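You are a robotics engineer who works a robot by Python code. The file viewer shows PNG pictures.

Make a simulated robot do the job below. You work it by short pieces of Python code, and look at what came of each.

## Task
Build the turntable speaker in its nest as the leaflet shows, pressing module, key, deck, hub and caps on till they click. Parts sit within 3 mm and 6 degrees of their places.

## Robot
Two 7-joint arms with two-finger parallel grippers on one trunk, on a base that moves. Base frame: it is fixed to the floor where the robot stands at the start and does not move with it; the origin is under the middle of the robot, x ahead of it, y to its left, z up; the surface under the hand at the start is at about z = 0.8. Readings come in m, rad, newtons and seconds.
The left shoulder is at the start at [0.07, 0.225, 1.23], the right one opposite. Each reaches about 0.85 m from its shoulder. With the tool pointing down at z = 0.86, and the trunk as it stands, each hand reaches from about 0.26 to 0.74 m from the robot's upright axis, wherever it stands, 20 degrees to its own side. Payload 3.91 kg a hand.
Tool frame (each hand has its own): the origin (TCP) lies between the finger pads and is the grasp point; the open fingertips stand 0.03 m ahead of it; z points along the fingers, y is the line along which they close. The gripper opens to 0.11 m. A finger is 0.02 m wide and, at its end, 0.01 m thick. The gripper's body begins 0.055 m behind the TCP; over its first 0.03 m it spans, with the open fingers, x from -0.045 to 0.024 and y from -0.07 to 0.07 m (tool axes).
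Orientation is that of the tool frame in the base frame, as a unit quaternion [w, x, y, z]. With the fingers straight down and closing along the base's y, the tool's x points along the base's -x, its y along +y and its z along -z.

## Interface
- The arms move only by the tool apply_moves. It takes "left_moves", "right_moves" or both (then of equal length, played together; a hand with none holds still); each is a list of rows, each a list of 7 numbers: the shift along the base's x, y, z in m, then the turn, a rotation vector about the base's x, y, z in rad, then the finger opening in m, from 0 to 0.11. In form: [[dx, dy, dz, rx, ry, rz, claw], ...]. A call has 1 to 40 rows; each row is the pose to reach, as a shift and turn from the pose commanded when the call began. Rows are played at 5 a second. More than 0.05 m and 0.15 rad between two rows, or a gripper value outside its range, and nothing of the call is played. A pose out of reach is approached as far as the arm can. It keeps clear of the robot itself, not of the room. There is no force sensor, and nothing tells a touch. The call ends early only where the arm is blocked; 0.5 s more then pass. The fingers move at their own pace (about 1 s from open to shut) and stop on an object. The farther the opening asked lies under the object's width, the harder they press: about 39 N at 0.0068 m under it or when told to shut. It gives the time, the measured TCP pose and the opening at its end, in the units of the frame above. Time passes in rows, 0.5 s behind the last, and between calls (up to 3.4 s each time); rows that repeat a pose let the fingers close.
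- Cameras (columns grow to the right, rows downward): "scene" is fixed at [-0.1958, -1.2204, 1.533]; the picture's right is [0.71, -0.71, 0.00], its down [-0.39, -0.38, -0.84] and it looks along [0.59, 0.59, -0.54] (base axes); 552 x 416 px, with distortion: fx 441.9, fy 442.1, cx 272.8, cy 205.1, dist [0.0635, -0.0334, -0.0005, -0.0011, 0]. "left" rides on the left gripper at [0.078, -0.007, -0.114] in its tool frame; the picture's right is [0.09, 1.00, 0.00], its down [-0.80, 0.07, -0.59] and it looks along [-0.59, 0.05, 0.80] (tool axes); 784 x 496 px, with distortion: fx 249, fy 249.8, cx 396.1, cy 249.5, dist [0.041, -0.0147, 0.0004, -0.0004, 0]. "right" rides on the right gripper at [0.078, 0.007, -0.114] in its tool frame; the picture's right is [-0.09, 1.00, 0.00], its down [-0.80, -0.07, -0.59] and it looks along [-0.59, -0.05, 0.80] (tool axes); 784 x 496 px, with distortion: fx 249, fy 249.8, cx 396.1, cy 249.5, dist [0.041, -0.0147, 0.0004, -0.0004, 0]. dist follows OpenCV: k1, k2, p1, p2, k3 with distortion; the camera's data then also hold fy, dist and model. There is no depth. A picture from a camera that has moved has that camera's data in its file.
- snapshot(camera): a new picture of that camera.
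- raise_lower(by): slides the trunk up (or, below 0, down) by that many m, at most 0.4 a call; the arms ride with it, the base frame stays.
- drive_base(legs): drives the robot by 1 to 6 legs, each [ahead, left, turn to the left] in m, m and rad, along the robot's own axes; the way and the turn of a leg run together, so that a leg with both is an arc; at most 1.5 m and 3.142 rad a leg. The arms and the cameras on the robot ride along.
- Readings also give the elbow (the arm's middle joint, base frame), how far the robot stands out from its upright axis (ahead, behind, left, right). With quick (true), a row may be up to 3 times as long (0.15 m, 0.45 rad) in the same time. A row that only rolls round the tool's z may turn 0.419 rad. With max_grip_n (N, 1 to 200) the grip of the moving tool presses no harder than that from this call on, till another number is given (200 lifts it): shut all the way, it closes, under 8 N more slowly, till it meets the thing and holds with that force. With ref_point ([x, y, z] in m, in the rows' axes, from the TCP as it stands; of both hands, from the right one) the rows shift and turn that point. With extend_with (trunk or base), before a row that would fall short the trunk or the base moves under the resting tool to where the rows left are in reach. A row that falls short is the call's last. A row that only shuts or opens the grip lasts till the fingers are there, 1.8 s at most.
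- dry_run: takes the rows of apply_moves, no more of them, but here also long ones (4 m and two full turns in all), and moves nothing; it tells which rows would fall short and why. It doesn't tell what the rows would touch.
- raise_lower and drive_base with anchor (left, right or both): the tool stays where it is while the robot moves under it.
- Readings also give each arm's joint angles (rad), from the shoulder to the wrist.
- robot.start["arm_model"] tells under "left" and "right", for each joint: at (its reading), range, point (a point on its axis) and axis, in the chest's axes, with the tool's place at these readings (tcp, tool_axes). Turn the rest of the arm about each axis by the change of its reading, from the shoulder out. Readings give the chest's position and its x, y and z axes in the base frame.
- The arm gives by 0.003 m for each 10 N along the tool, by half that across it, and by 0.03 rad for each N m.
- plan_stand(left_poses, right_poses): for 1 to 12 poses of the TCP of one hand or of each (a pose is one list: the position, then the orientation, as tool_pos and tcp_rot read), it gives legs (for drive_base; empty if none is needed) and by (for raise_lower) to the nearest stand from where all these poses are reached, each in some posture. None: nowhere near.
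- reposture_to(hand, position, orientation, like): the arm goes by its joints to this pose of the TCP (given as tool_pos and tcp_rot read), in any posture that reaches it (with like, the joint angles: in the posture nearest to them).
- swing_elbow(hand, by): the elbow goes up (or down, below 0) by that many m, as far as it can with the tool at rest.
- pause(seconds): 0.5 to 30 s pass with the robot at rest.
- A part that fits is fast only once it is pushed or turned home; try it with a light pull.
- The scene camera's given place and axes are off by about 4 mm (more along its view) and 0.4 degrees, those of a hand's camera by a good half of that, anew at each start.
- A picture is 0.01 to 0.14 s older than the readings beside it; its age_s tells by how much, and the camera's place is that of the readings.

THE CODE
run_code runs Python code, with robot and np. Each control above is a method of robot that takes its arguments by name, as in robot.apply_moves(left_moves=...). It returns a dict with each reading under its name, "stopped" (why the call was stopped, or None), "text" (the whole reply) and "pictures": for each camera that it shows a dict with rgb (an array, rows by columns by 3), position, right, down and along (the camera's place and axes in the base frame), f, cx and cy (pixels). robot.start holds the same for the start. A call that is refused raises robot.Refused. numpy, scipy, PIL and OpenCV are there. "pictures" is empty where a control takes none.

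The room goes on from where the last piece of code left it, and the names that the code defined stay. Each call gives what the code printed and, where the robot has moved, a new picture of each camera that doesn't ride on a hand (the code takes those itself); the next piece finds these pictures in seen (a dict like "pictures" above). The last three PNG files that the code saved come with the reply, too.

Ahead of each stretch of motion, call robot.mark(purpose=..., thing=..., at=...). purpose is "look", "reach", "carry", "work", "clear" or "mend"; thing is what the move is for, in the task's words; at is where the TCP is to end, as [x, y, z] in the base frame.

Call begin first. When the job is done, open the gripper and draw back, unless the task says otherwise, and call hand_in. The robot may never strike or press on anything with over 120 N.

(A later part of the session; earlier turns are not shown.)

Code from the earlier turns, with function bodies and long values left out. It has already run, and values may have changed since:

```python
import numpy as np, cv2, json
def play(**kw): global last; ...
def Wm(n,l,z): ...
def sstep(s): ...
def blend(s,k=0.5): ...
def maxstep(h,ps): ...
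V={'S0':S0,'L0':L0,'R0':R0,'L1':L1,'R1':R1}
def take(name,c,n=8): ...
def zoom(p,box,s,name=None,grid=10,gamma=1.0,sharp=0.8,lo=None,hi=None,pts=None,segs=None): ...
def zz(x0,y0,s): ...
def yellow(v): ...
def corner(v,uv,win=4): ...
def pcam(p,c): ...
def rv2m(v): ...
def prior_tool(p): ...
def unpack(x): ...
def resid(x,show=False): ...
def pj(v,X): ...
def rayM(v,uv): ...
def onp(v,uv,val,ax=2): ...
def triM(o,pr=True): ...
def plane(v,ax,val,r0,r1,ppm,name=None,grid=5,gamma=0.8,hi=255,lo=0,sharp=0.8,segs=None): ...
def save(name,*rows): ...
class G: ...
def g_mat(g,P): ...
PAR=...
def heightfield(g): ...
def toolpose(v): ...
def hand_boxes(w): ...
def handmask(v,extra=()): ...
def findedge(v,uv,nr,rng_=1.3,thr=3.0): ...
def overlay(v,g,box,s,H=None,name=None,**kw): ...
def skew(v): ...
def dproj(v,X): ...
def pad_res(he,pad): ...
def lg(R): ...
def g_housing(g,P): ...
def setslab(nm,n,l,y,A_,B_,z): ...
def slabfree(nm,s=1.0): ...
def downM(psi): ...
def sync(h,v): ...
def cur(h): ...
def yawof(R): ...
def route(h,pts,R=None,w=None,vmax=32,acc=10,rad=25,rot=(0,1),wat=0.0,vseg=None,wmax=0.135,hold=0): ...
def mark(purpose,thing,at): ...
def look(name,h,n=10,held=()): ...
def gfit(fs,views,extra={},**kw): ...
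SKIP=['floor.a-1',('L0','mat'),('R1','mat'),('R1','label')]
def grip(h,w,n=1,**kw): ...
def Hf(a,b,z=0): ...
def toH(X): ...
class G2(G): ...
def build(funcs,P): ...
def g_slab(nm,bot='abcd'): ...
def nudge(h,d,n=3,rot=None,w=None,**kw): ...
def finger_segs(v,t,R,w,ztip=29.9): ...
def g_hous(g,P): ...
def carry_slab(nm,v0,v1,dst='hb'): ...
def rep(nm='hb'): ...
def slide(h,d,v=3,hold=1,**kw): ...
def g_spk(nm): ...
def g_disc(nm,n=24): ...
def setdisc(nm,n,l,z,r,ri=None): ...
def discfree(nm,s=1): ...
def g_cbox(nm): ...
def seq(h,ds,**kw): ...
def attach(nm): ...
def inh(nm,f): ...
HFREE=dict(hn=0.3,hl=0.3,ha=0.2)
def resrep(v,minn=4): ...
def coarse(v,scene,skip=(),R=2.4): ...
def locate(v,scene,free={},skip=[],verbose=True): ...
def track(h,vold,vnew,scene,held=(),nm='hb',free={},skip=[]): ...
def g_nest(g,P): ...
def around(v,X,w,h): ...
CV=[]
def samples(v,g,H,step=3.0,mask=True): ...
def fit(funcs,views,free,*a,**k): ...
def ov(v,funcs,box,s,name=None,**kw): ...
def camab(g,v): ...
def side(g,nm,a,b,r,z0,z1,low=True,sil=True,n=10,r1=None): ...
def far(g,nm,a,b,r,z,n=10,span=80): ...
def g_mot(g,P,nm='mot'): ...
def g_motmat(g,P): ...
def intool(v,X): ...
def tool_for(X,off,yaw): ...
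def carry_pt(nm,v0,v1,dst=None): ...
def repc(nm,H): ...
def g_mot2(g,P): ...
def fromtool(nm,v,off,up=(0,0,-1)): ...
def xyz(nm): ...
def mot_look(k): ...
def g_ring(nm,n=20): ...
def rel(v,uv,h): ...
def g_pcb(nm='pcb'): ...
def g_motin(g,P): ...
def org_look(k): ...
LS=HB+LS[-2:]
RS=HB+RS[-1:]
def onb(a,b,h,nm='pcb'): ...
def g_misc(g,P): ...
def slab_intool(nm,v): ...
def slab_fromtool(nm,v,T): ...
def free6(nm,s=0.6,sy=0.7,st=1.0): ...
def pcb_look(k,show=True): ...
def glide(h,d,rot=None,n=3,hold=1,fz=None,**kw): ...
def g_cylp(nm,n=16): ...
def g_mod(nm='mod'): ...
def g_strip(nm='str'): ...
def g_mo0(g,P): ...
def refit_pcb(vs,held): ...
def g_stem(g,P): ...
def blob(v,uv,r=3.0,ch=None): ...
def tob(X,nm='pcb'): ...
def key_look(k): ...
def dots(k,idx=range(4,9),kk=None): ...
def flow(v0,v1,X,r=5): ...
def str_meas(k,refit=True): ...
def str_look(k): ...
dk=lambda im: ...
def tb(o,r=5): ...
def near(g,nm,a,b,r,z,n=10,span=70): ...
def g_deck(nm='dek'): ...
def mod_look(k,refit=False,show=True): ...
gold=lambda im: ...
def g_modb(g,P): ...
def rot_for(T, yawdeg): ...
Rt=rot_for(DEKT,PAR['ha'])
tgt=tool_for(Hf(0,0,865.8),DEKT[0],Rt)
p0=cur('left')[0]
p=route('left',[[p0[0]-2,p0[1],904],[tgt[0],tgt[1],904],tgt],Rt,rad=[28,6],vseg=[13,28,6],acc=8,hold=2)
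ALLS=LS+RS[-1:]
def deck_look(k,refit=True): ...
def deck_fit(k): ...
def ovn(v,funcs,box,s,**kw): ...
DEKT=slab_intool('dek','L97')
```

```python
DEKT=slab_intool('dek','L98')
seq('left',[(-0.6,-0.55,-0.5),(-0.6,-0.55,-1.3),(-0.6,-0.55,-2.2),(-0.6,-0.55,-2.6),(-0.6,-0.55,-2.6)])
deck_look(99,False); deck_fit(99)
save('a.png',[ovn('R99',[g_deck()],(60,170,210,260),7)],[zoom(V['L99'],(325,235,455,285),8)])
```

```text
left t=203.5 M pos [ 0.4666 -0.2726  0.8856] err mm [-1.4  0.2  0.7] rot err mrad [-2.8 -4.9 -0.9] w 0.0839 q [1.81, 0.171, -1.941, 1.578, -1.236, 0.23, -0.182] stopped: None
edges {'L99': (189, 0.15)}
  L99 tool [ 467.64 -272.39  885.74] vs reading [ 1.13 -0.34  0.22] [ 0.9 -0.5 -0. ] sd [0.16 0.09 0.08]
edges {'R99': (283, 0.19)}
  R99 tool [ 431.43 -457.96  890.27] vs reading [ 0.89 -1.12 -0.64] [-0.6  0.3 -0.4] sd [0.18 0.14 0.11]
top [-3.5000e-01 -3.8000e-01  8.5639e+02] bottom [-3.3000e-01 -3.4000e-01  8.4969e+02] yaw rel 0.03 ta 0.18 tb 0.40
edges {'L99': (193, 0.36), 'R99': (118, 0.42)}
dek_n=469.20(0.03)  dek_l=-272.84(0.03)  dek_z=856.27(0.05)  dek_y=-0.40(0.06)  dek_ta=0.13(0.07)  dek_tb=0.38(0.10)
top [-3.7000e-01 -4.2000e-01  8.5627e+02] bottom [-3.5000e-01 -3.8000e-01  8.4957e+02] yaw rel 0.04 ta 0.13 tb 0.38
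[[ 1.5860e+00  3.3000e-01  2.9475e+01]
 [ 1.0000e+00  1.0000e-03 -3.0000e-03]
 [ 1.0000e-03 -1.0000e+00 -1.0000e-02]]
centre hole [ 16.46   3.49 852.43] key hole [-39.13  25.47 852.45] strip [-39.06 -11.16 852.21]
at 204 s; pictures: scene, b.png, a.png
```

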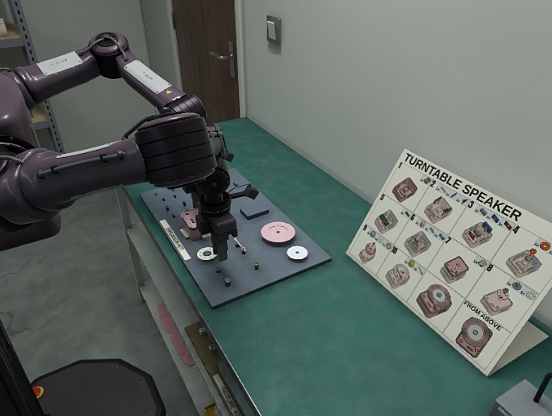

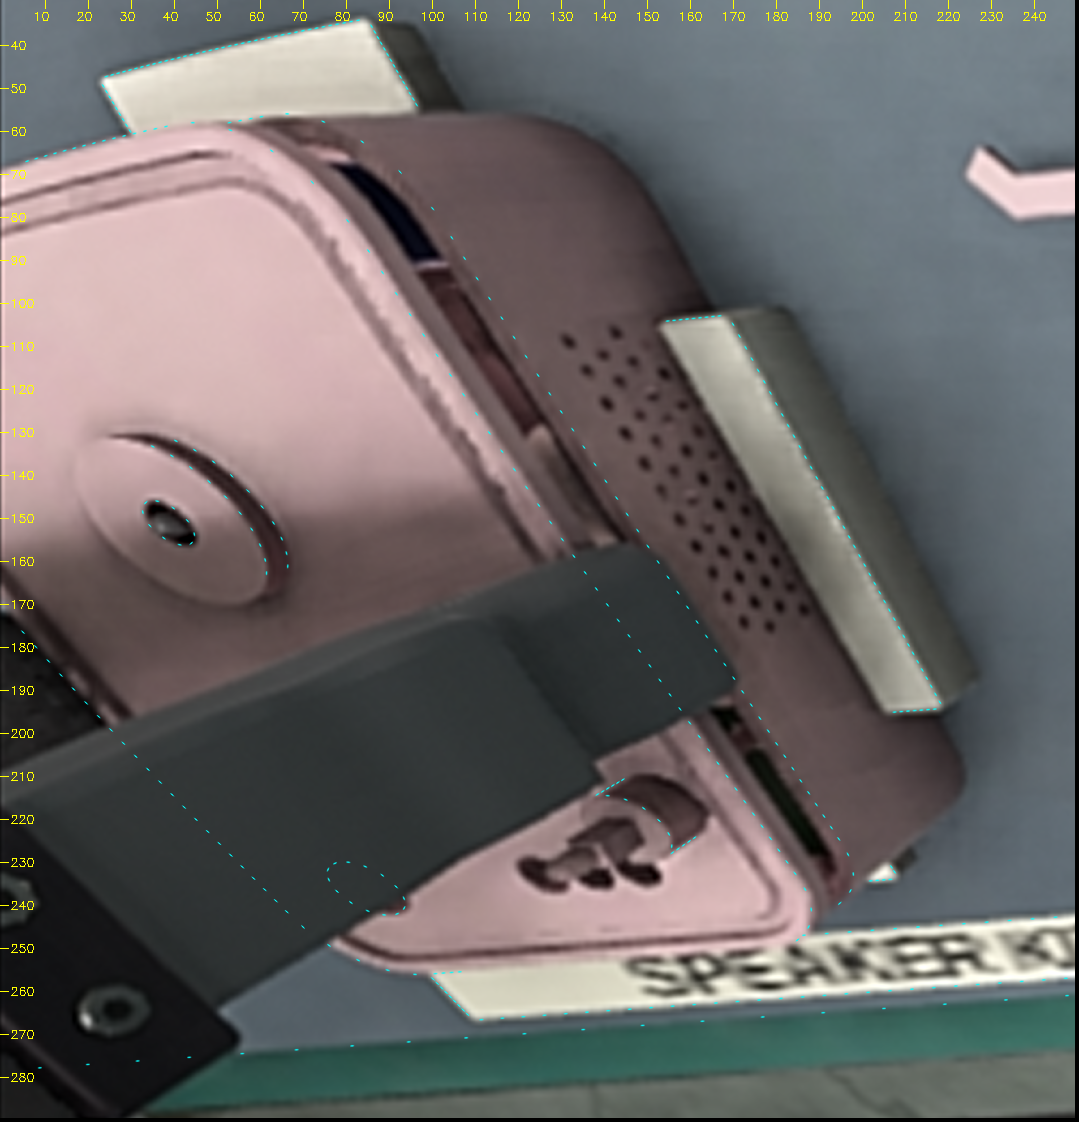

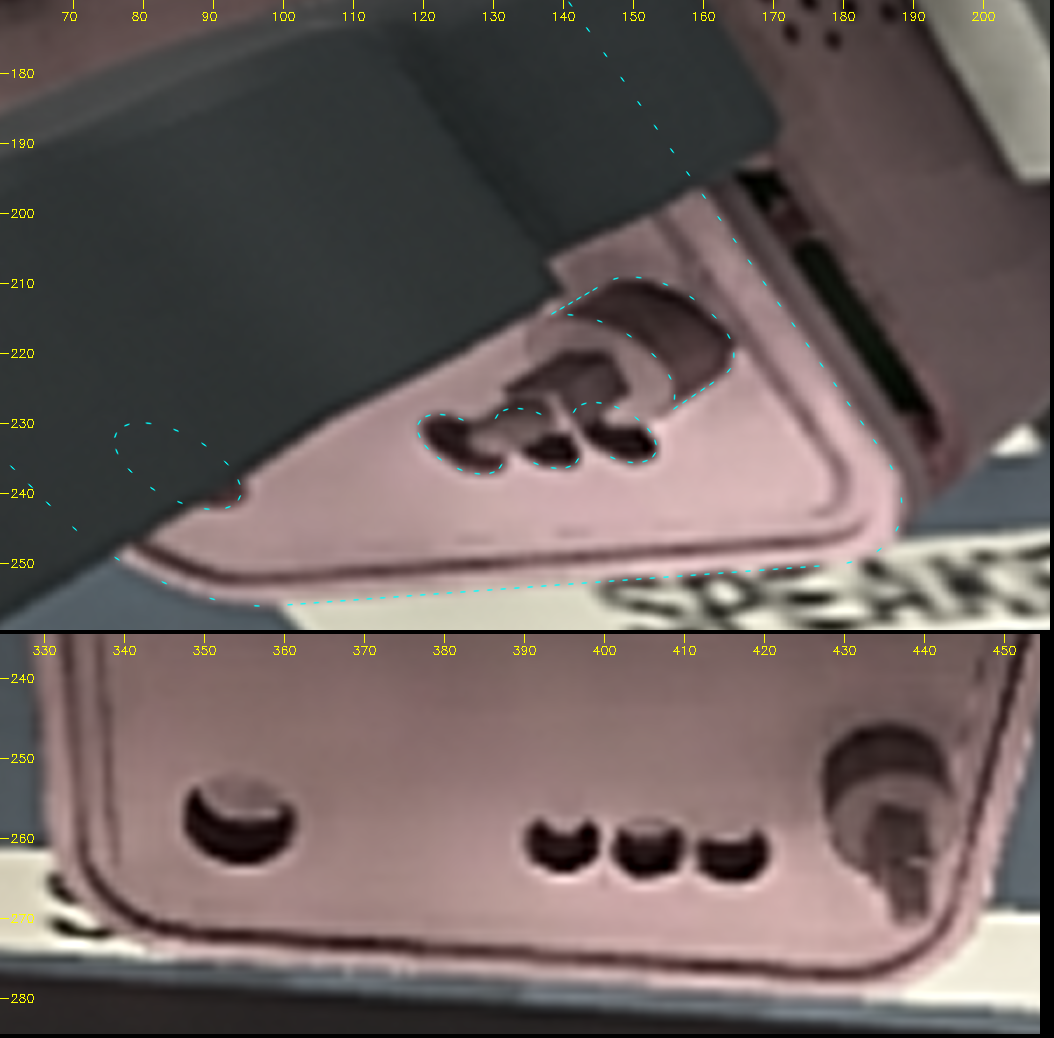

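```python
DEKT=slab_intool('dek','L99')
seq('left',[(0.15,0.25,-1.0),(0.15,0.25,-2.3),(0.15,0.25,-3.6),(0.15,0.25,-3.6)])
deck_look(100,False); deck_fit(100); print(cur('left')[0])
save('a.png',[ovn('R100',[g_deck()],(60,170,210,260),7)],[zoom(V['L100'],(325,235,455,285),8)])
```

```text
left t=204.6 M pos [ 0.4658 -0.272   0.8829] err mm [-2.3  0.5  1.6] rot err mrad [-2.8 -4.9 -0.9] w 0.0839 q [1.803, 0.171, -1.944, 1.578, -1.23, 0.223, -0.18] stopped: None
edges {'L100': (199, 0.16)}
  L100 tool [ 467.35 -272.49  881.99] vs reading [ 1.09 -0.92 -0.72] [ 1.3 -1.   0.1] sd [0.16 0.09 0.08]
edges {'R100': (287, 0.18)}
  R100 tool [ 431.55 -457.95  890.23] vs reading [ 0.93 -1.12 -0.64] [-0.6  0.  -0.2] sd [0.18 0.13 0.12]
top [-6.1000e-01 -5.2000e-01  8.5252e+02] bottom [-5.9000e-01 -4.7000e-01  8.4582e+02] yaw rel 0.04 ta 0.20 tb 0.40
edges {'L100': (188, 0.35), 'R100': (120, 0.29)}
dek_n=468.92(0.03)  dek_l=-272.91(0.04)  dek_z=852.52(0.05)  dek_y=-0.38(0.06)  dek_ta=0.14(0.07)  dek_tb=0.40(0.10)
top [-6.5000e-01 -5.0000e-01  8.5252e+02] bottom [-6.3000e-01 -4.5000e-01  8.4582e+02] yaw rel 0.06 ta 0.14 tb 0.40
[[ 1.545e+00  3.100e-01  2.948e+01]
 [ 1.000e+00  1.000e-03 -2.000e-03]
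 [ 1.000e-03 -1.000e+00 -1.000e-02]]
centre hole [ 16.18   3.42 848.68] key hole [-39.42  25.39 848.7 ] strip [-39.35 -11.24 848.45]
[ 468.13905717 -272.51367792  881.34096992]
at 205 s; pictures: scene, b.png, a.png
```

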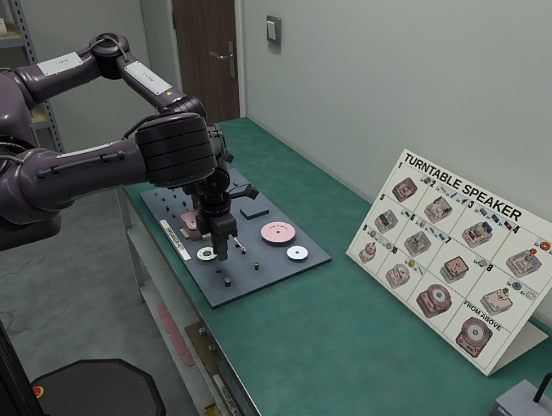

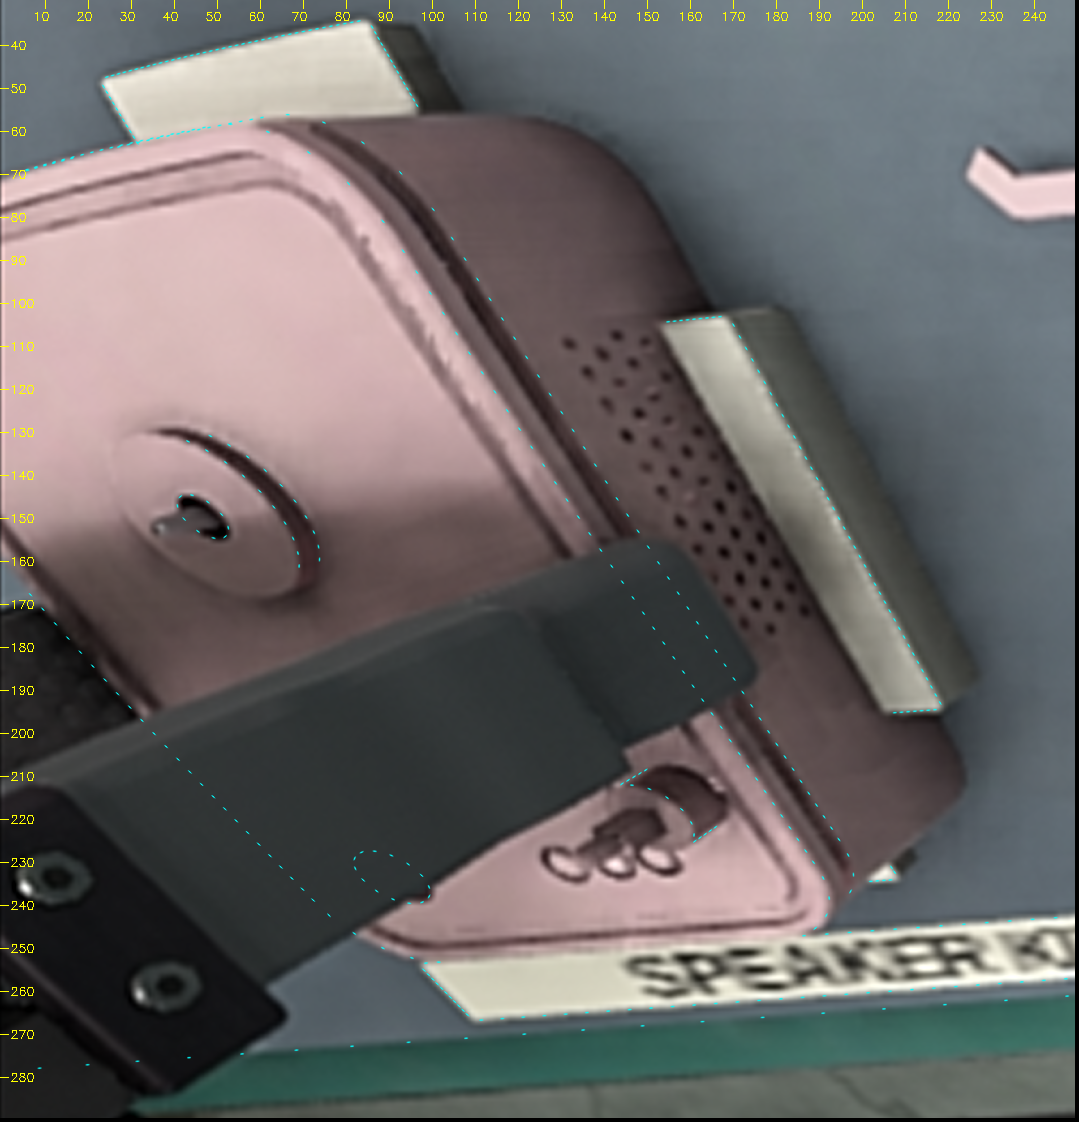

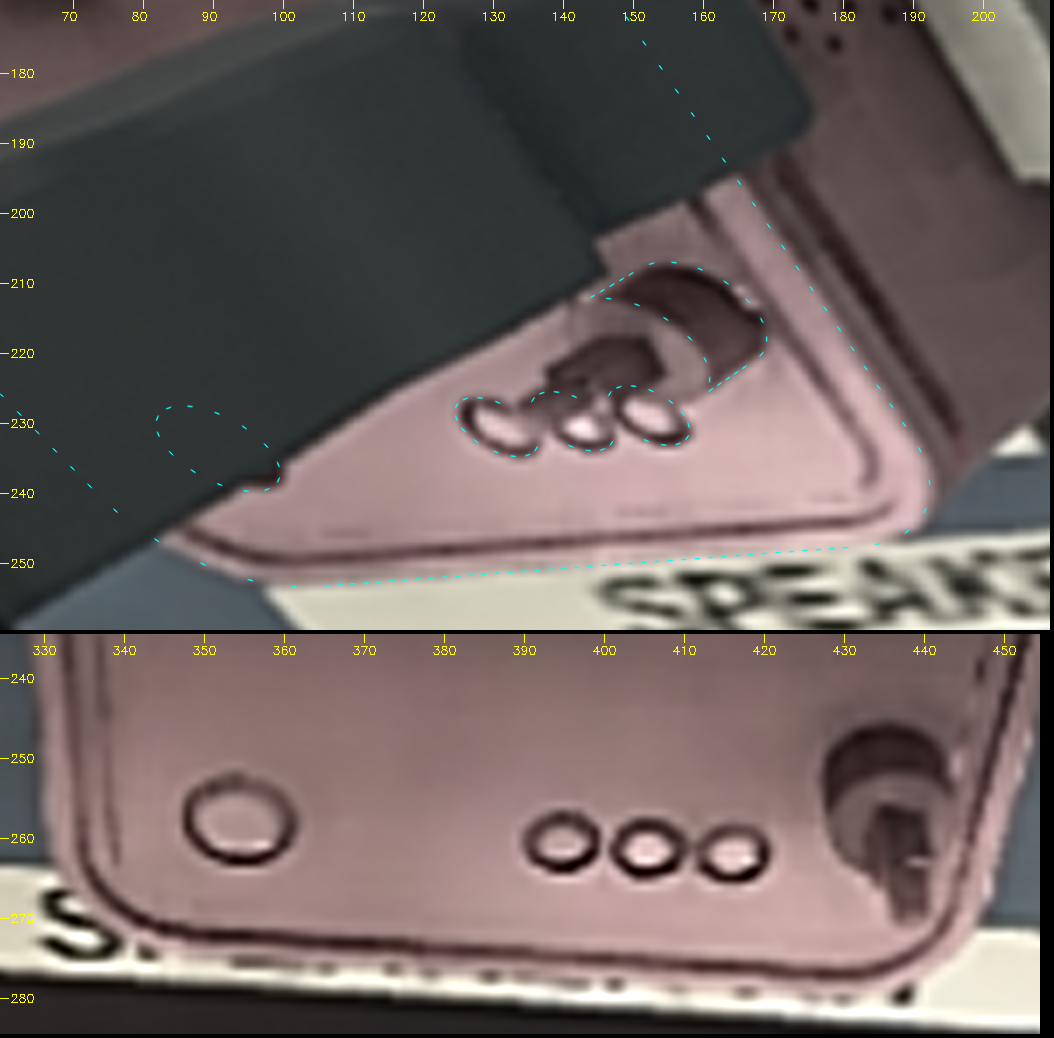

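```python
DEKT=slab_intool('dek','L100')
nudge('left',[0.55,0.4,0],3)
deck_look(101,False); deck_fit(101); print(cur('left')[0])
save('b.png',[zoom(V['R101'],(40,50,210,260),5)])
```

```text
left t=205.2 M pos [ 0.4657 -0.2722  0.8828] err mm [-3.  -0.1  1.5] rot err mrad [-4.8 -5.2 -0.9] w 0.0839 q [1.803, 0.175, -1.944, 1.58, -1.23, 0.223, -0.182] stopped: None
edges {'L101': (201, 0.17)}
  L101 tool [ 467.3  -271.83  882.1 ] vs reading [ 0.98 -0.43 -0.1 ] [ 1.9 -0.8  0. ] sd [0.16 0.09 0.08]
edges {'R101': (281, 0.17)}
  R101 tool [ 431.54 -458.06  890.22] vs reading [ 0.98 -1.12 -0.6 ] [-0.6  0.3  0. ] sd [0.18 0.14 0.12]
top [-7.2000e-01  1.4000e-01  8.5262e+02] bottom [-7.1000e-01  1.8000e-01  8.4592e+02] yaw rel 0.02 ta 0.11 tb 0.34
edges {'L101': (193, 0.33), 'R101': (117, 0.34)}
dek_n=468.86(0.03)  dek_l=-272.29(0.03)  dek_z=852.60(0.05)  dek_y=-0.34(0.06)  dek_ta=0.13(0.07)  dek_tb=0.28(0.10)
top [-7.100e-01  1.200e-01  8.526e+02] bottom [-7.000e-01  1.500e-01  8.459e+02] yaw rel 0.10 ta 0.13 tb 0.28
[[ 1.5540e+00  3.2800e-01  2.9506e+01]
 [ 1.0000e+00 -1.0000e-03 -2.0000e-03]
 [-1.0000e-03 -1.0000e+00 -9.0000e-03]]
centre hole [ 16.11   4.04 848.75] key hole [-39.51  25.97 848.73] strip [-39.4  -10.66 848.55]
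[ 468.68905717 -272.11367792  881.34096992]
at 205 s; pictures: scene, a.png, b.png
```

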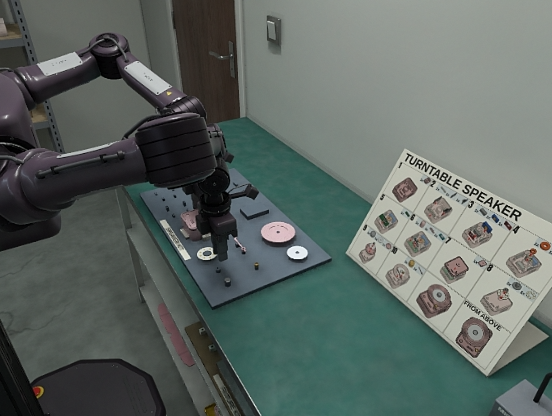

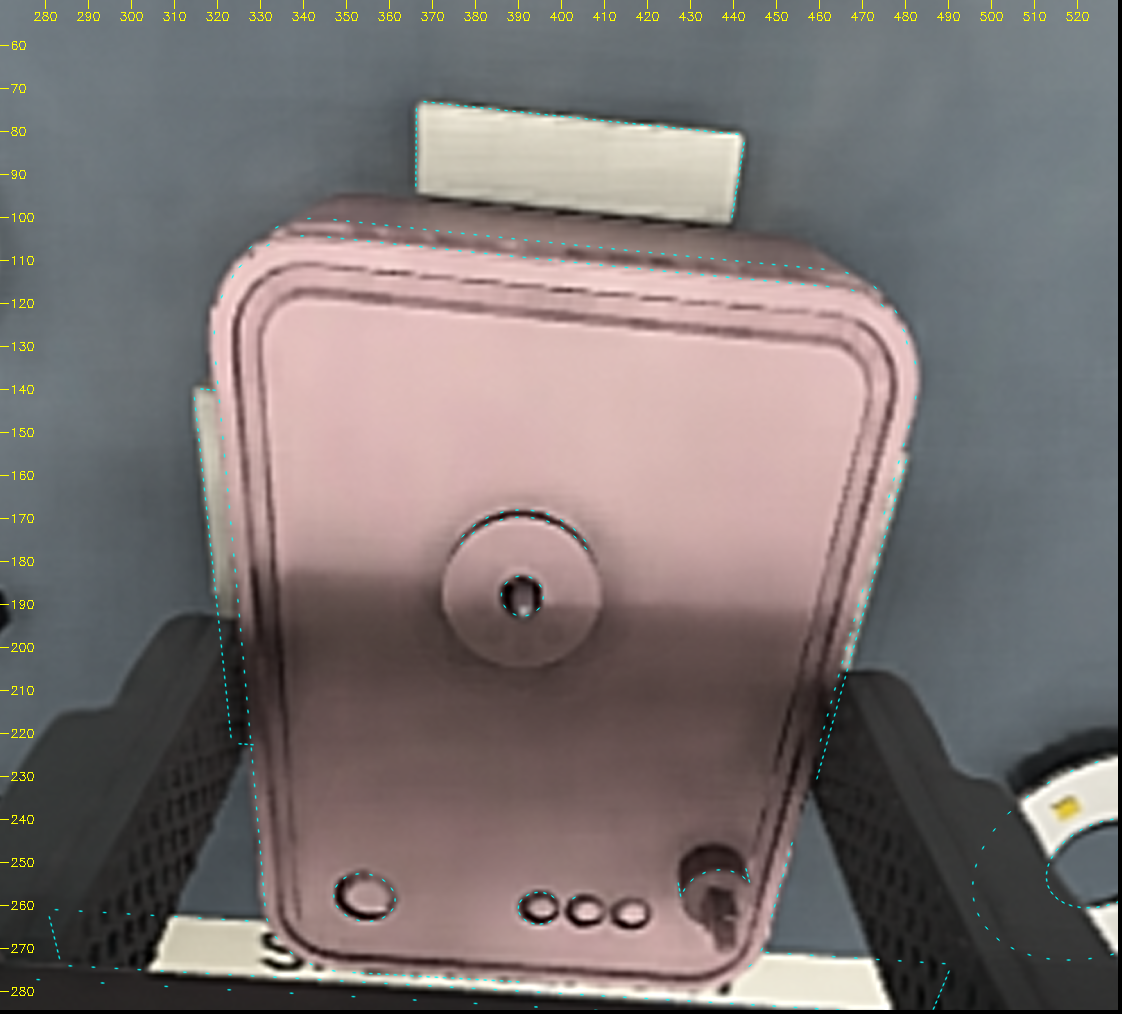

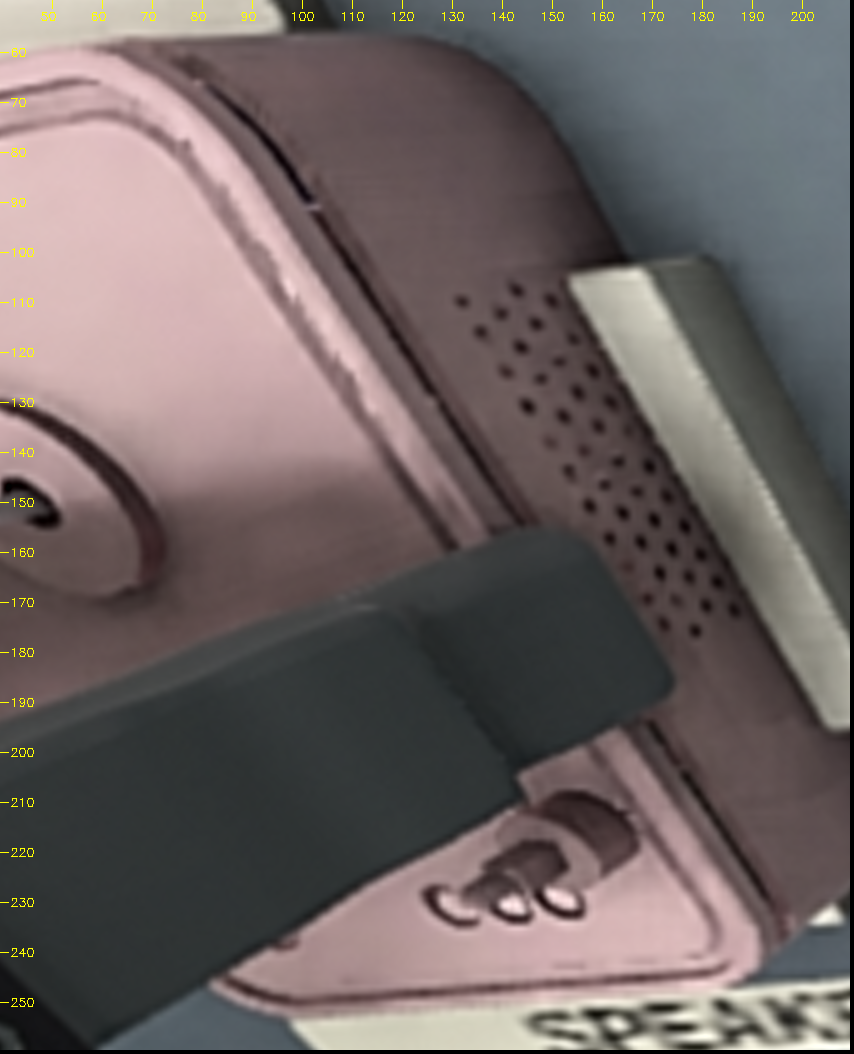

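```python
seq('left',[(0.5,-0.05,0),(0.5,-0.05,-0.6),(0.5,-0.05,-1.3),(0.5,-0.05,-1.9),(0.5,-0.05,-1.9)])
deck_look(102,False); deck_fit(102); print(cur('left')[0])
save('b.png',[zoom(V['R102'],(40,50,210,260),5)])
```

```text
left t=206.3 M pos [ 0.4675 -0.2713  0.881 ] err mm [-1.7  0.8  1.6] rot err mrad [-2.8 -4.9 -0.9] w 0.0839 q [1.799, 0.168, -1.946, 1.569, -1.23, 0.223, -0.185] stopped: None
edges {'L102': (200, 0.13)}
  L102 tool [ 468.22 -272.27  880.63] vs reading [ 0.47 -1.01 -0.03] [ 1.  -0.8  0.2] sd [0.15 0.09 0.08]
edges {'R102': (240, 0.23)}
  R102 tool [ 431.28 -457.79  890.54] vs reading [ 0.91 -1.04 -0.47] [-0.9 -1.8  1.1] sd [0.2  0.15 0.14]
top [ 1.9000e-01 -2.3000e-01  8.5115e+02] bottom [ 2.0000e-01 -1.8000e-01  8.4445e+02] yaw rel 0.06 ta 0.09 tb 0.46
edges {'L102': (194, 0.33), 'R102': (123, 0.46)}
dek_n=469.78(0.03)  dek_l=-272.58(0.03)  dek_z=851.39(0.05)  dek_y=-0.34(0.06)  dek_ta=0.19(0.07)  dek_tb=0.42(0.10)
top [ 2.1000e-01 -1.6000e-01  8.5139e+02] bottom [ 2.3000e-01 -1.1000e-01  8.4469e+02] yaw rel 0.10 ta 0.19 tb 0.42
[[ 1.5680e+00  2.3500e-01  2.9239e+01]
 [ 1.0000e+00  0.0000e+00 -3.0000e-03]
 [ 0.0000e+00 -1.0000e+00 -9.0000e-03]]
centre hole [ 17.04   3.78 847.57] key hole [-38.58  25.7  847.55] strip [-38.47 -10.93 847.28]
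[ 469.18905717 -272.16367792  879.44096992]
at 206 s; pictures: scene, a.png, b.png
```

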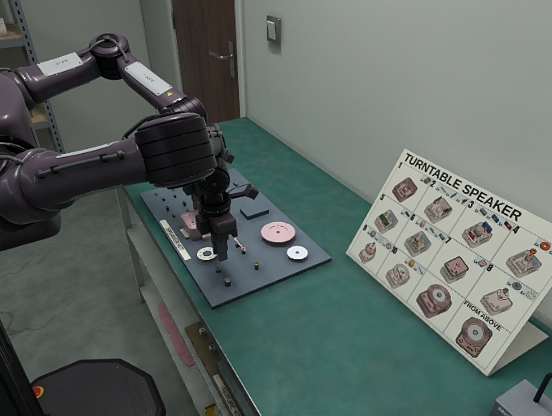

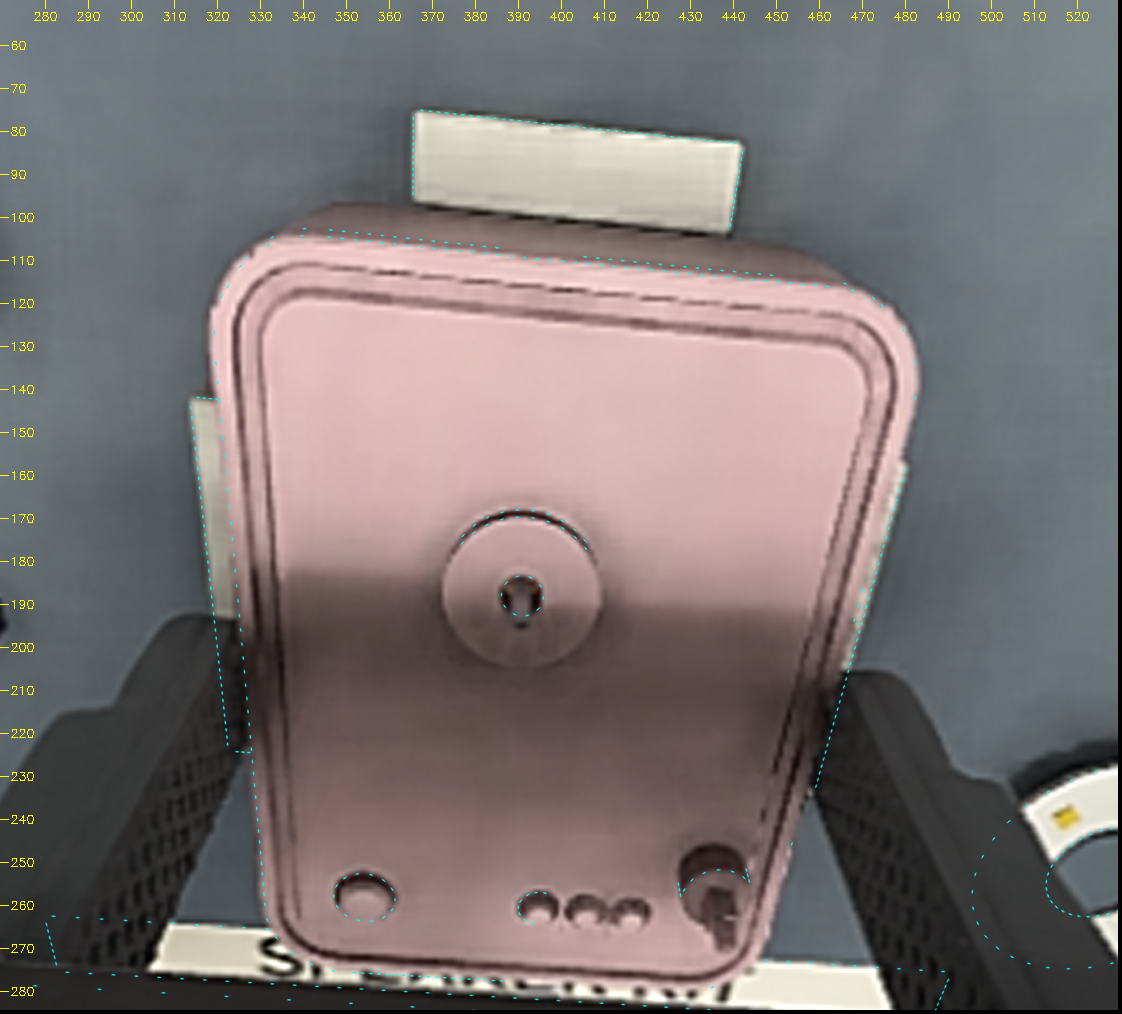

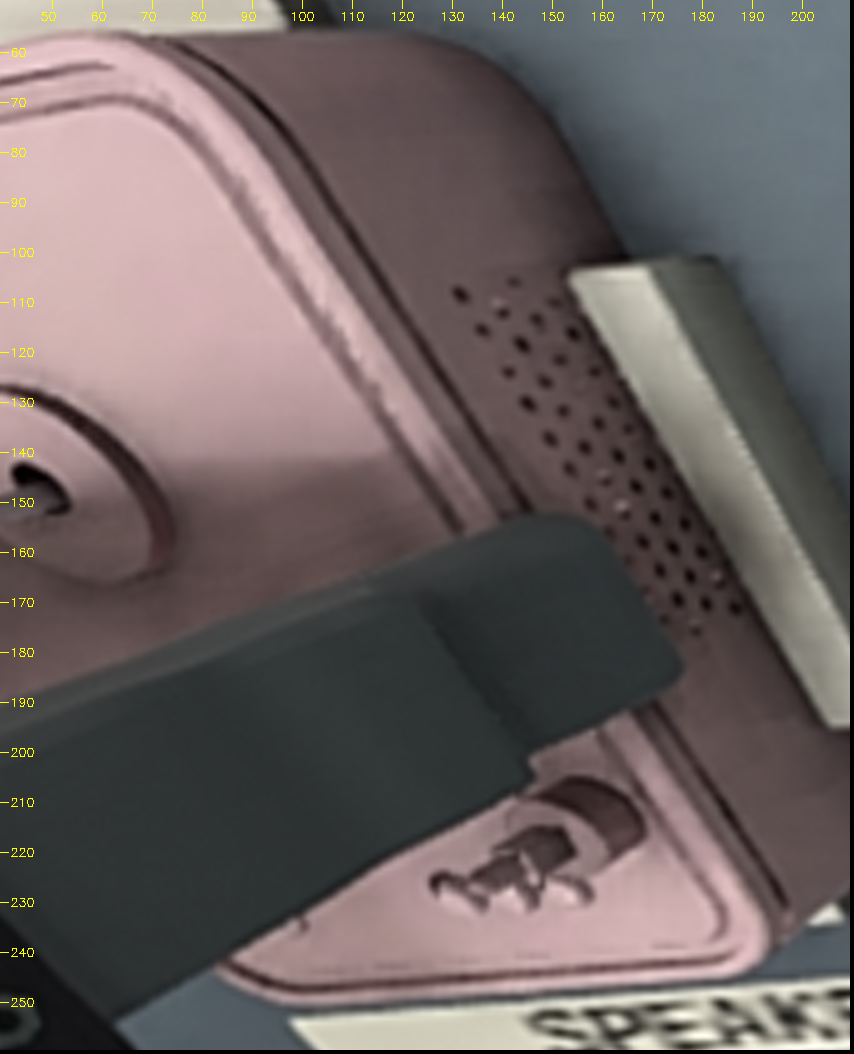

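```python
DEKT=slab_intool('dek','L102')
mark('work','deck',[468.1,-272.2,878.7])
seq('left',[(-0.2,0,-1.2),(-0.3,0,-2.4),(-0.3,0,-3.6),(-0.3,0,-4.2),(-0.3,0,-4.2)])
deck_look(103,False); deck_fit(103); print(cur('left')[0])
save('b.png',[zoom(V['R103'],(40,50,210,260),5)])
```

```text
left t=207.5 M pos [ 0.4671 -0.2721  0.8802] err mm [-1.8  0.   5. ] rot err mrad [-0.8 -4.7 -0.9] w 0.0839 q [1.798, 0.166, -1.948, 1.567, -1.229, 0.22, -0.185] stopped: None
edges {'L103': (201, 0.15)}
  L103 tool [ 467.84 -272.39  879.53] vs reading [ 0.48 -0.67 -0.69] [ 2.2 -0.9 -0.1] sd [0.15 0.09 0.08]
edges {'R103': (323, 0.15)}
  R103 tool [ 431.2  -457.92  890.37] vs reading [ 0.9  -1.02 -0.54] [-0.7  0.3 -0.5] sd [0.18 0.13 0.11]
top [-1.3000e-01 -2.1000e-01  8.5029e+02] bottom [-1.1000e-01 -1.5000e-01  8.4359e+02] yaw rel 0.10 ta 0.25 tb 0.55
edges {'L103': (190, 0.36), 'R103': (120, 0.31)}
dek_n=469.46(0.03)  dek_l=-272.71(0.03)  dek_z=850.10(0.05)  dek_y=-0.40(0.06)  dek_ta=0.16(0.07)  dek_tb=0.55(0.10)
top [-1.100e-01 -2.900e-01  8.501e+02] bottom [-9.000e-02 -2.200e-01  8.434e+02] yaw rel 0.04 ta 0.16 tb 0.55
[[ 1.5890e+00  3.0800e-01  2.9435e+01]
 [ 1.0000e+00  1.0000e-03 -2.0000e-03]
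 [ 1.0000e-03 -1.0000e+00 -1.0000e-02]]
centre hole [ 16.72   3.63 846.28] key hole [-38.88  25.62 846.34] strip [-38.81 -11.01 845.99]
[ 468.88905717 -272.16367792  875.24096992]
at 208 s; pictures: scene, a.png, b.png
```

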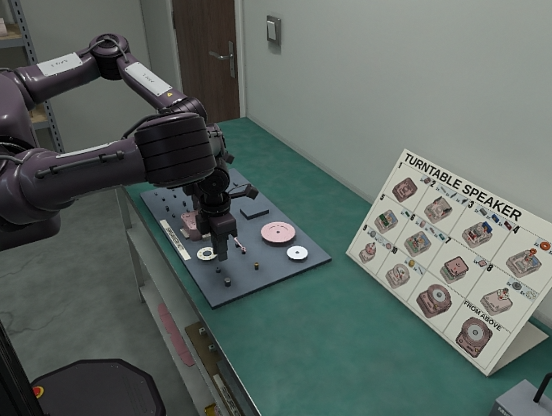

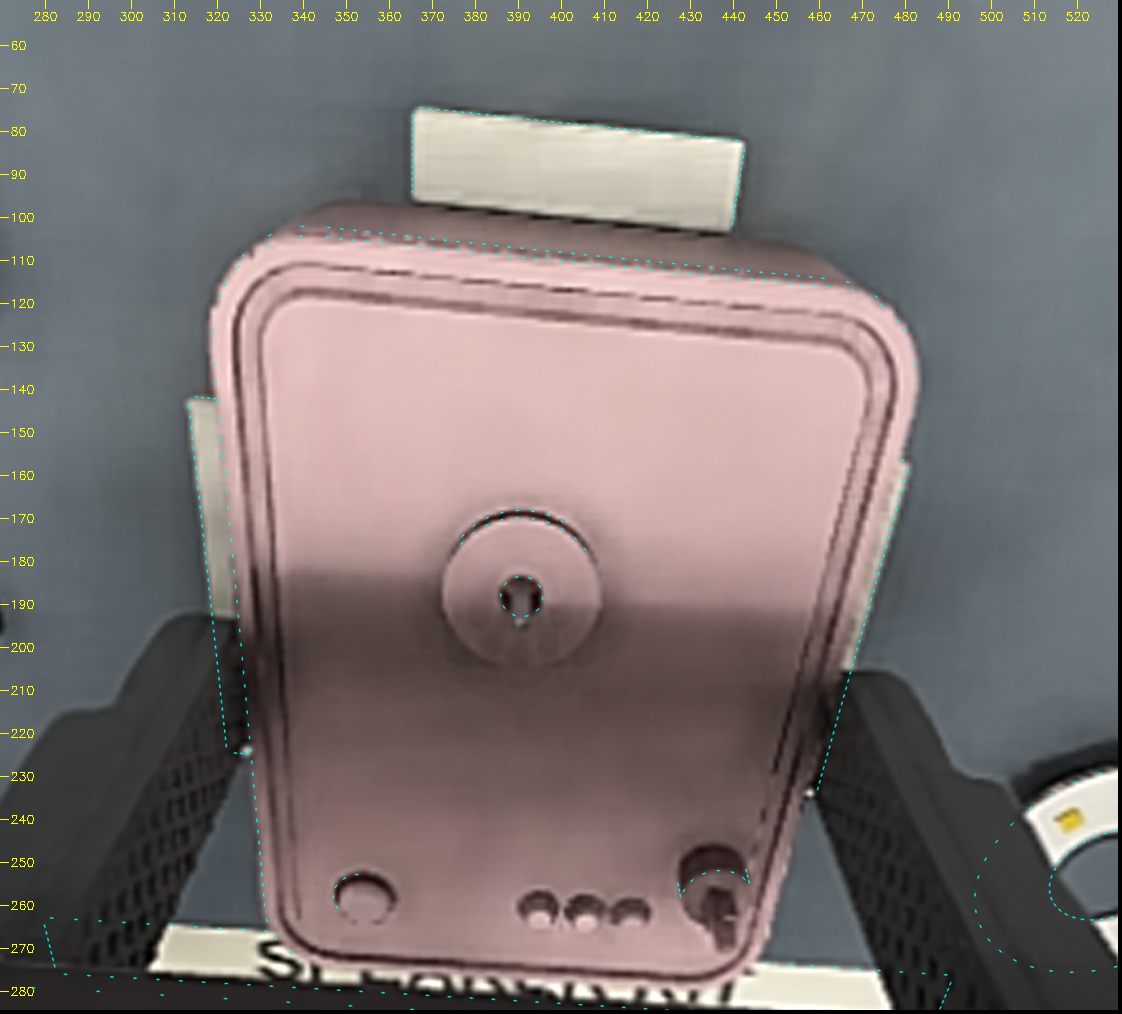

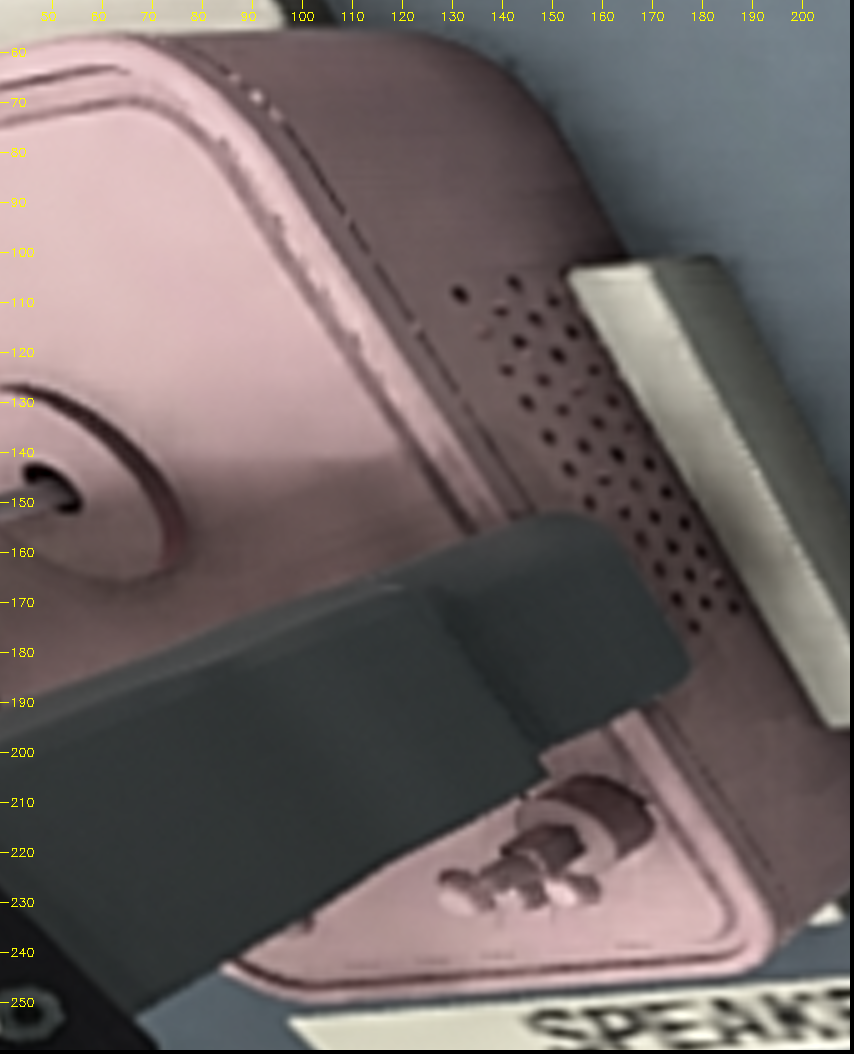

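```python
seq('left',[(0,0,-1.5),(0,0,-3),(0,0,-3.8),(0,0,-3.8)])
deck_look(104,False); deck_fit(104); print(cur('left')[0])
save('b.png',[zoom(V['R104'],(40,50,210,260),5)])
```

```text
left t=208.4 M pos [ 0.467  -0.2723  0.8801] err mm [-1.9 -0.1  8.7] rot err mrad [ 1.4 -6.4  1.1] w 0.0839 q [1.796, 0.162, -1.948, 1.562, -1.23, 0.22, -0.187] stopped: None
edges {'L104': (200, 0.16)}
  L104 tool [ 467.81 -272.45  879.44] vs reading [ 0.5  -0.61 -0.7 ] [ 1.  -0.8 -0.9] sd [0.15 0.09 0.08]
edges {'R104': (320, 0.15)}
  R104 tool [ 430.98 -457.84  890.61] vs reading [ 0.35 -0.42  0.11] [ 0.6  0.7 -0.2] sd [0.18 0.13 0.11]
top [-1.4000e-01 -2.6000e-01  8.5021e+02] bottom [-1.0000e-01 -1.9000e-01  8.4351e+02] yaw rel 0.12 ta 0.31 tb 0.58
edges {'L104': (189, 0.33), 'R104': (118, 0.33)}
dek_n=469.48(0.03)  dek_l=-272.74(0.03)  dek_z=850.05(0.05)  dek_y=-0.36(0.06)  dek_ta=0.18(0.07)  dek_tb=0.56(0.11)
top [-9.0000e-02 -3.2000e-01  8.5005e+02] bottom [-7.0000e-02 -2.6000e-01  8.4335e+02] yaw rel 0.08 ta 0.18 tb 0.56
[[ 1.6120e+00  2.9700e-01  2.9395e+01]
 [ 1.0000e+00  1.0000e-03 -1.0000e-03]
 [ 1.0000e-03 -1.0000e+00 -9.0000e-03]]
centre hole [ 16.74   3.61 846.24] key hole [-38.87  25.56 846.28] strip [-38.78 -11.07 845.92]
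[ 468.88905717 -272.16367792  871.44096992]
at 208 s; pictures: scene, a.png, b.png
```

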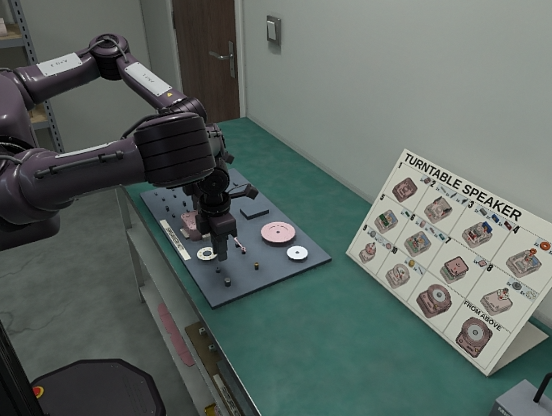

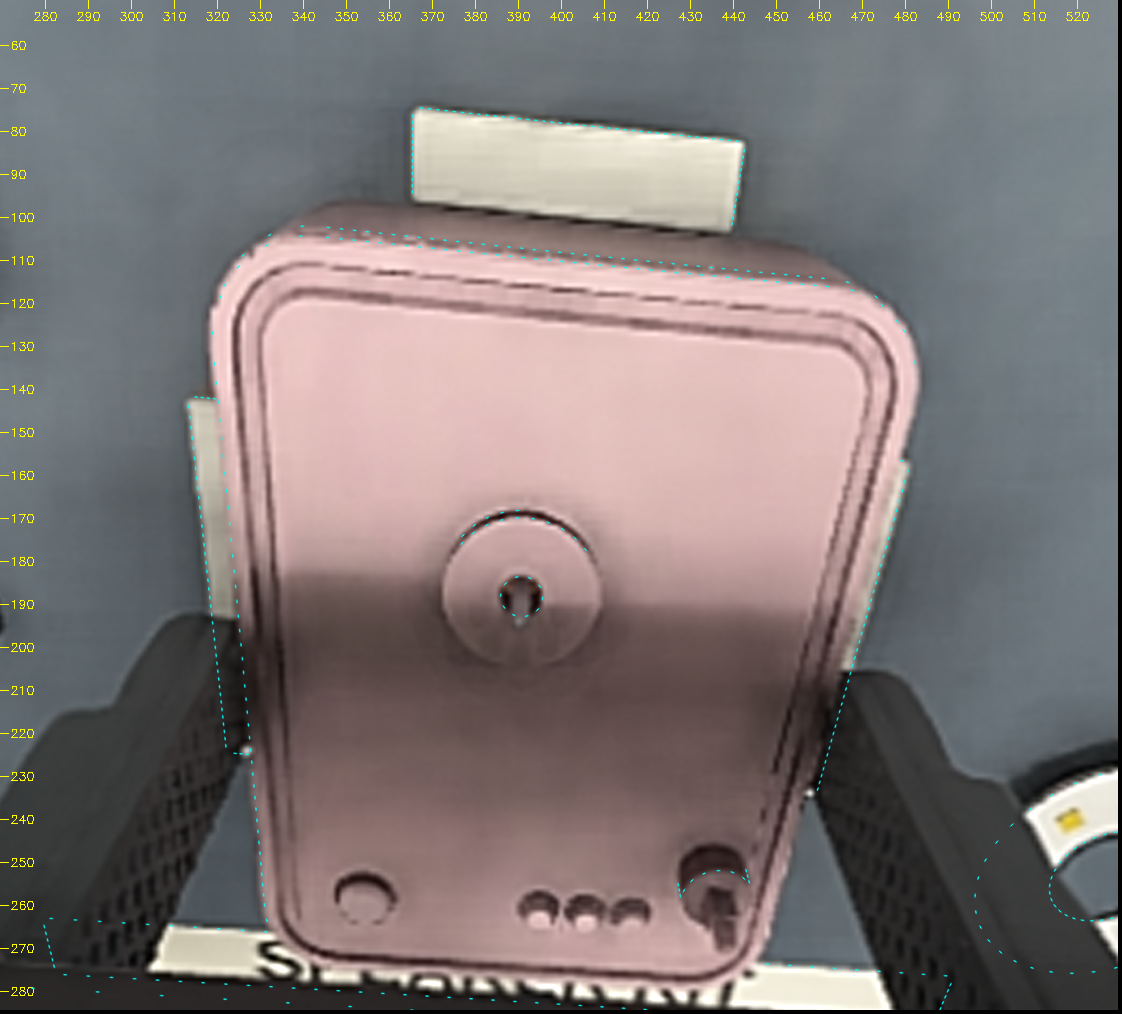

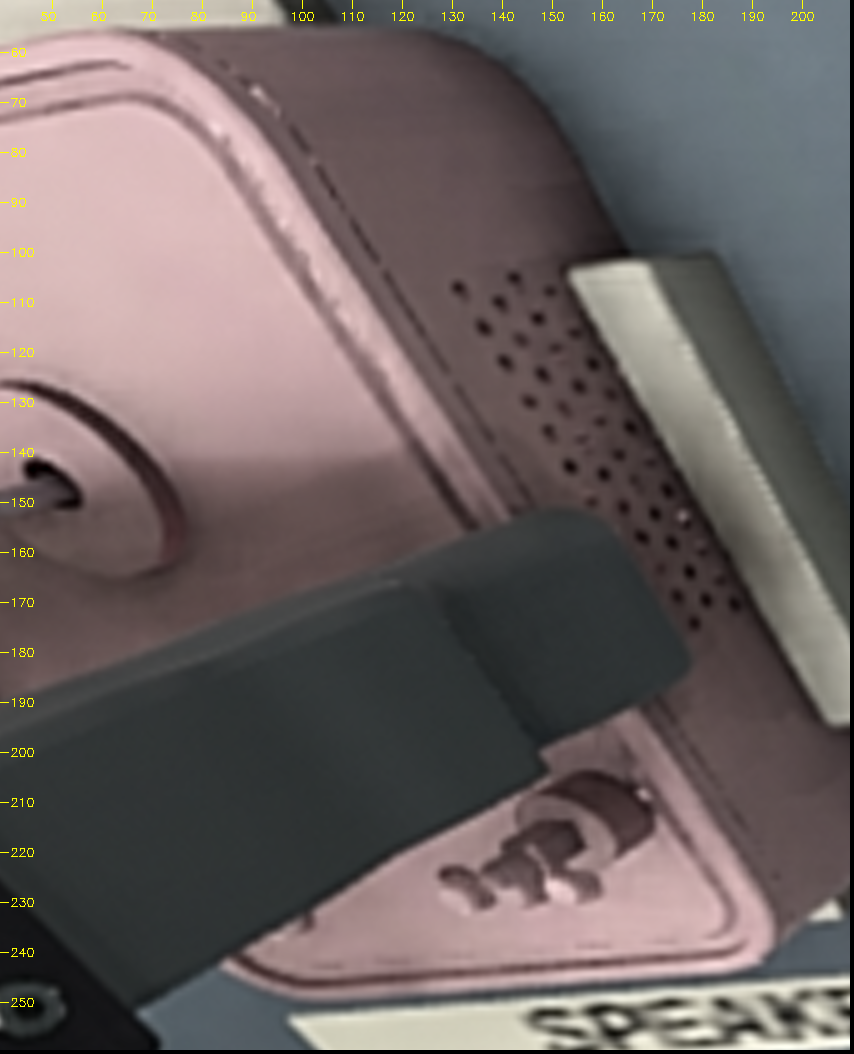

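```python
lo=PAR['hl']-42.35
save('a.png',*[[plane(v,1,lo,(838,858),(420,525),10.5,gamma=0.8,hi=200)] for v in ('R94','R102','R103','R104')])
```

```text
at 208 s; pictures: a.png
```

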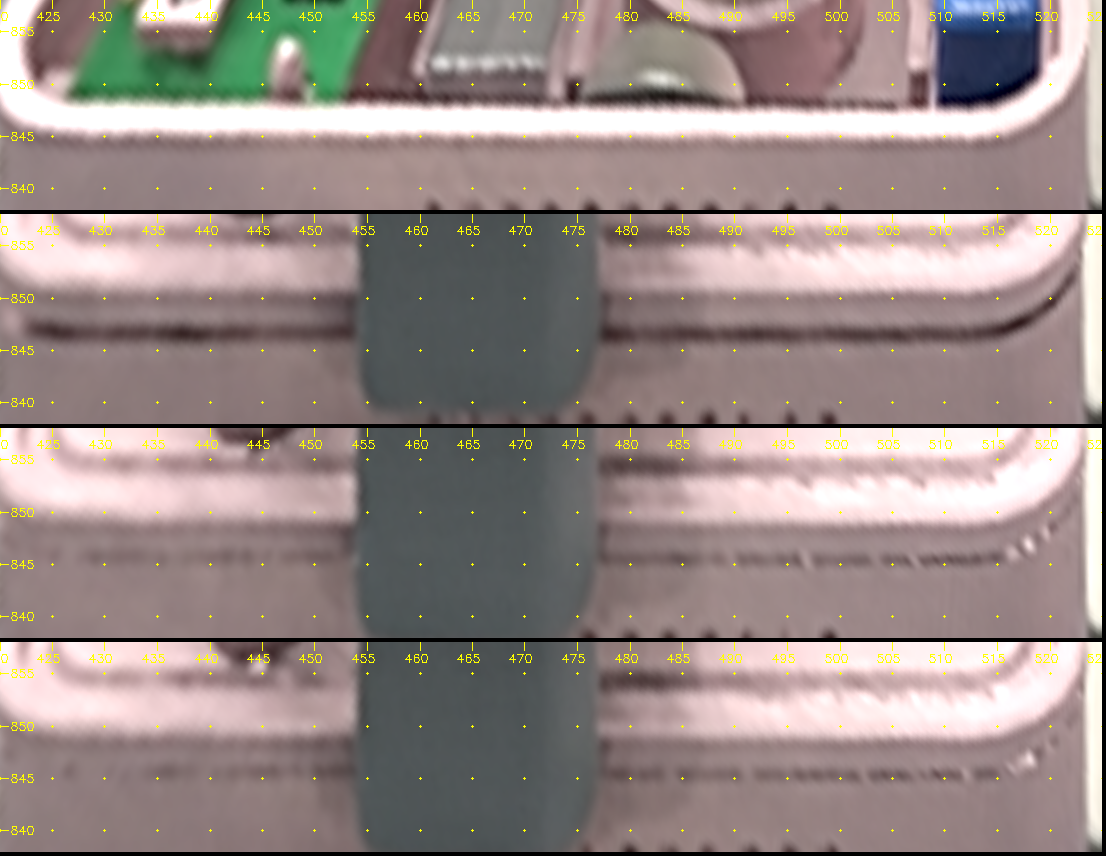

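```python
seq('left',[(-0.1,0,3),(-0.2,0,6),(-0.3,0,8.5),(-0.3,0,10),(-0.3,0,10.4),(-0.3,0,10.4)])
deck_look(105,False); deck_fit(105); print(cur('left')[0])
print(flow('R104','R105',Hf(10,-42.3,834),12))
save('b.png',*[[plane(v,1,lo,(825,858),(420,525),10.5,gamma=0.8,hi=200)] for v in ('R104','R105')])
```

```text
left t=209.7 M pos [ 0.4675 -0.272   0.8818] err mm [-1.1  0.1 -0. ] rot err mrad [-1.1 -2.7 -0.9] w 0.0839 q [1.799, 0.171, -1.943, 1.573, -1.234, 0.223, -0.185] stopped: None
edges {'L105': (200, 0.17)}
  L105 tool [ 468.17 -271.89  881.43] vs reading [ 0.39 -0.46  0.21] [ 0.6 -1.2  0.1] sd [0.16 0.09 0.08]
edges {'R105': (290, 0.15)}
  R105 tool [ 431.58 -457.98  890.6 ] vs reading [ 0.57 -0.49 -0.2 ] [-0.3  0.6 -0.2] sd [0.18 0.13 0.12]
top [1.2000e-01 2.0000e-01 8.5219e+02] bottom [1.3000e-01 2.4000e-01 8.4549e+02] yaw rel 0.09 ta 0.11 tb 0.37
edges {'L105': (192, 0.37), 'R105': (120, 0.4)}
dek_n=469.67(0.03)  dek_l=-272.29(0.04)  dek_z=852.13(0.05)  dek_y=-0.28(0.06)  dek_ta=-0.46(0.08)  dek_tb=0.70(0.11)
top [1.0000e-01 1.3000e-01 8.5213e+02] bottom [4.0000e-02 2.1000e-01 8.4543e+02] yaw rel 0.16 ta -0.46 tb 0.70
[[ 1.5470e+00  3.0200e-01  2.9294e+01]
 [ 1.0000e+00 -1.0000e-03  6.0000e-03]
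 [-1.0000e-03 -1.0000e+00 -1.5000e-02]]
centre hole [ 16.88   4.1  848.14] key hole [-38.76  25.96 848.86] strip [-38.62 -10.66 848.41]
[ 468.58905717 -272.16367792  881.84096992]
[0.76 2.6  2.4 ]
at 210 s; pictures: scene, a.png, b.png
```

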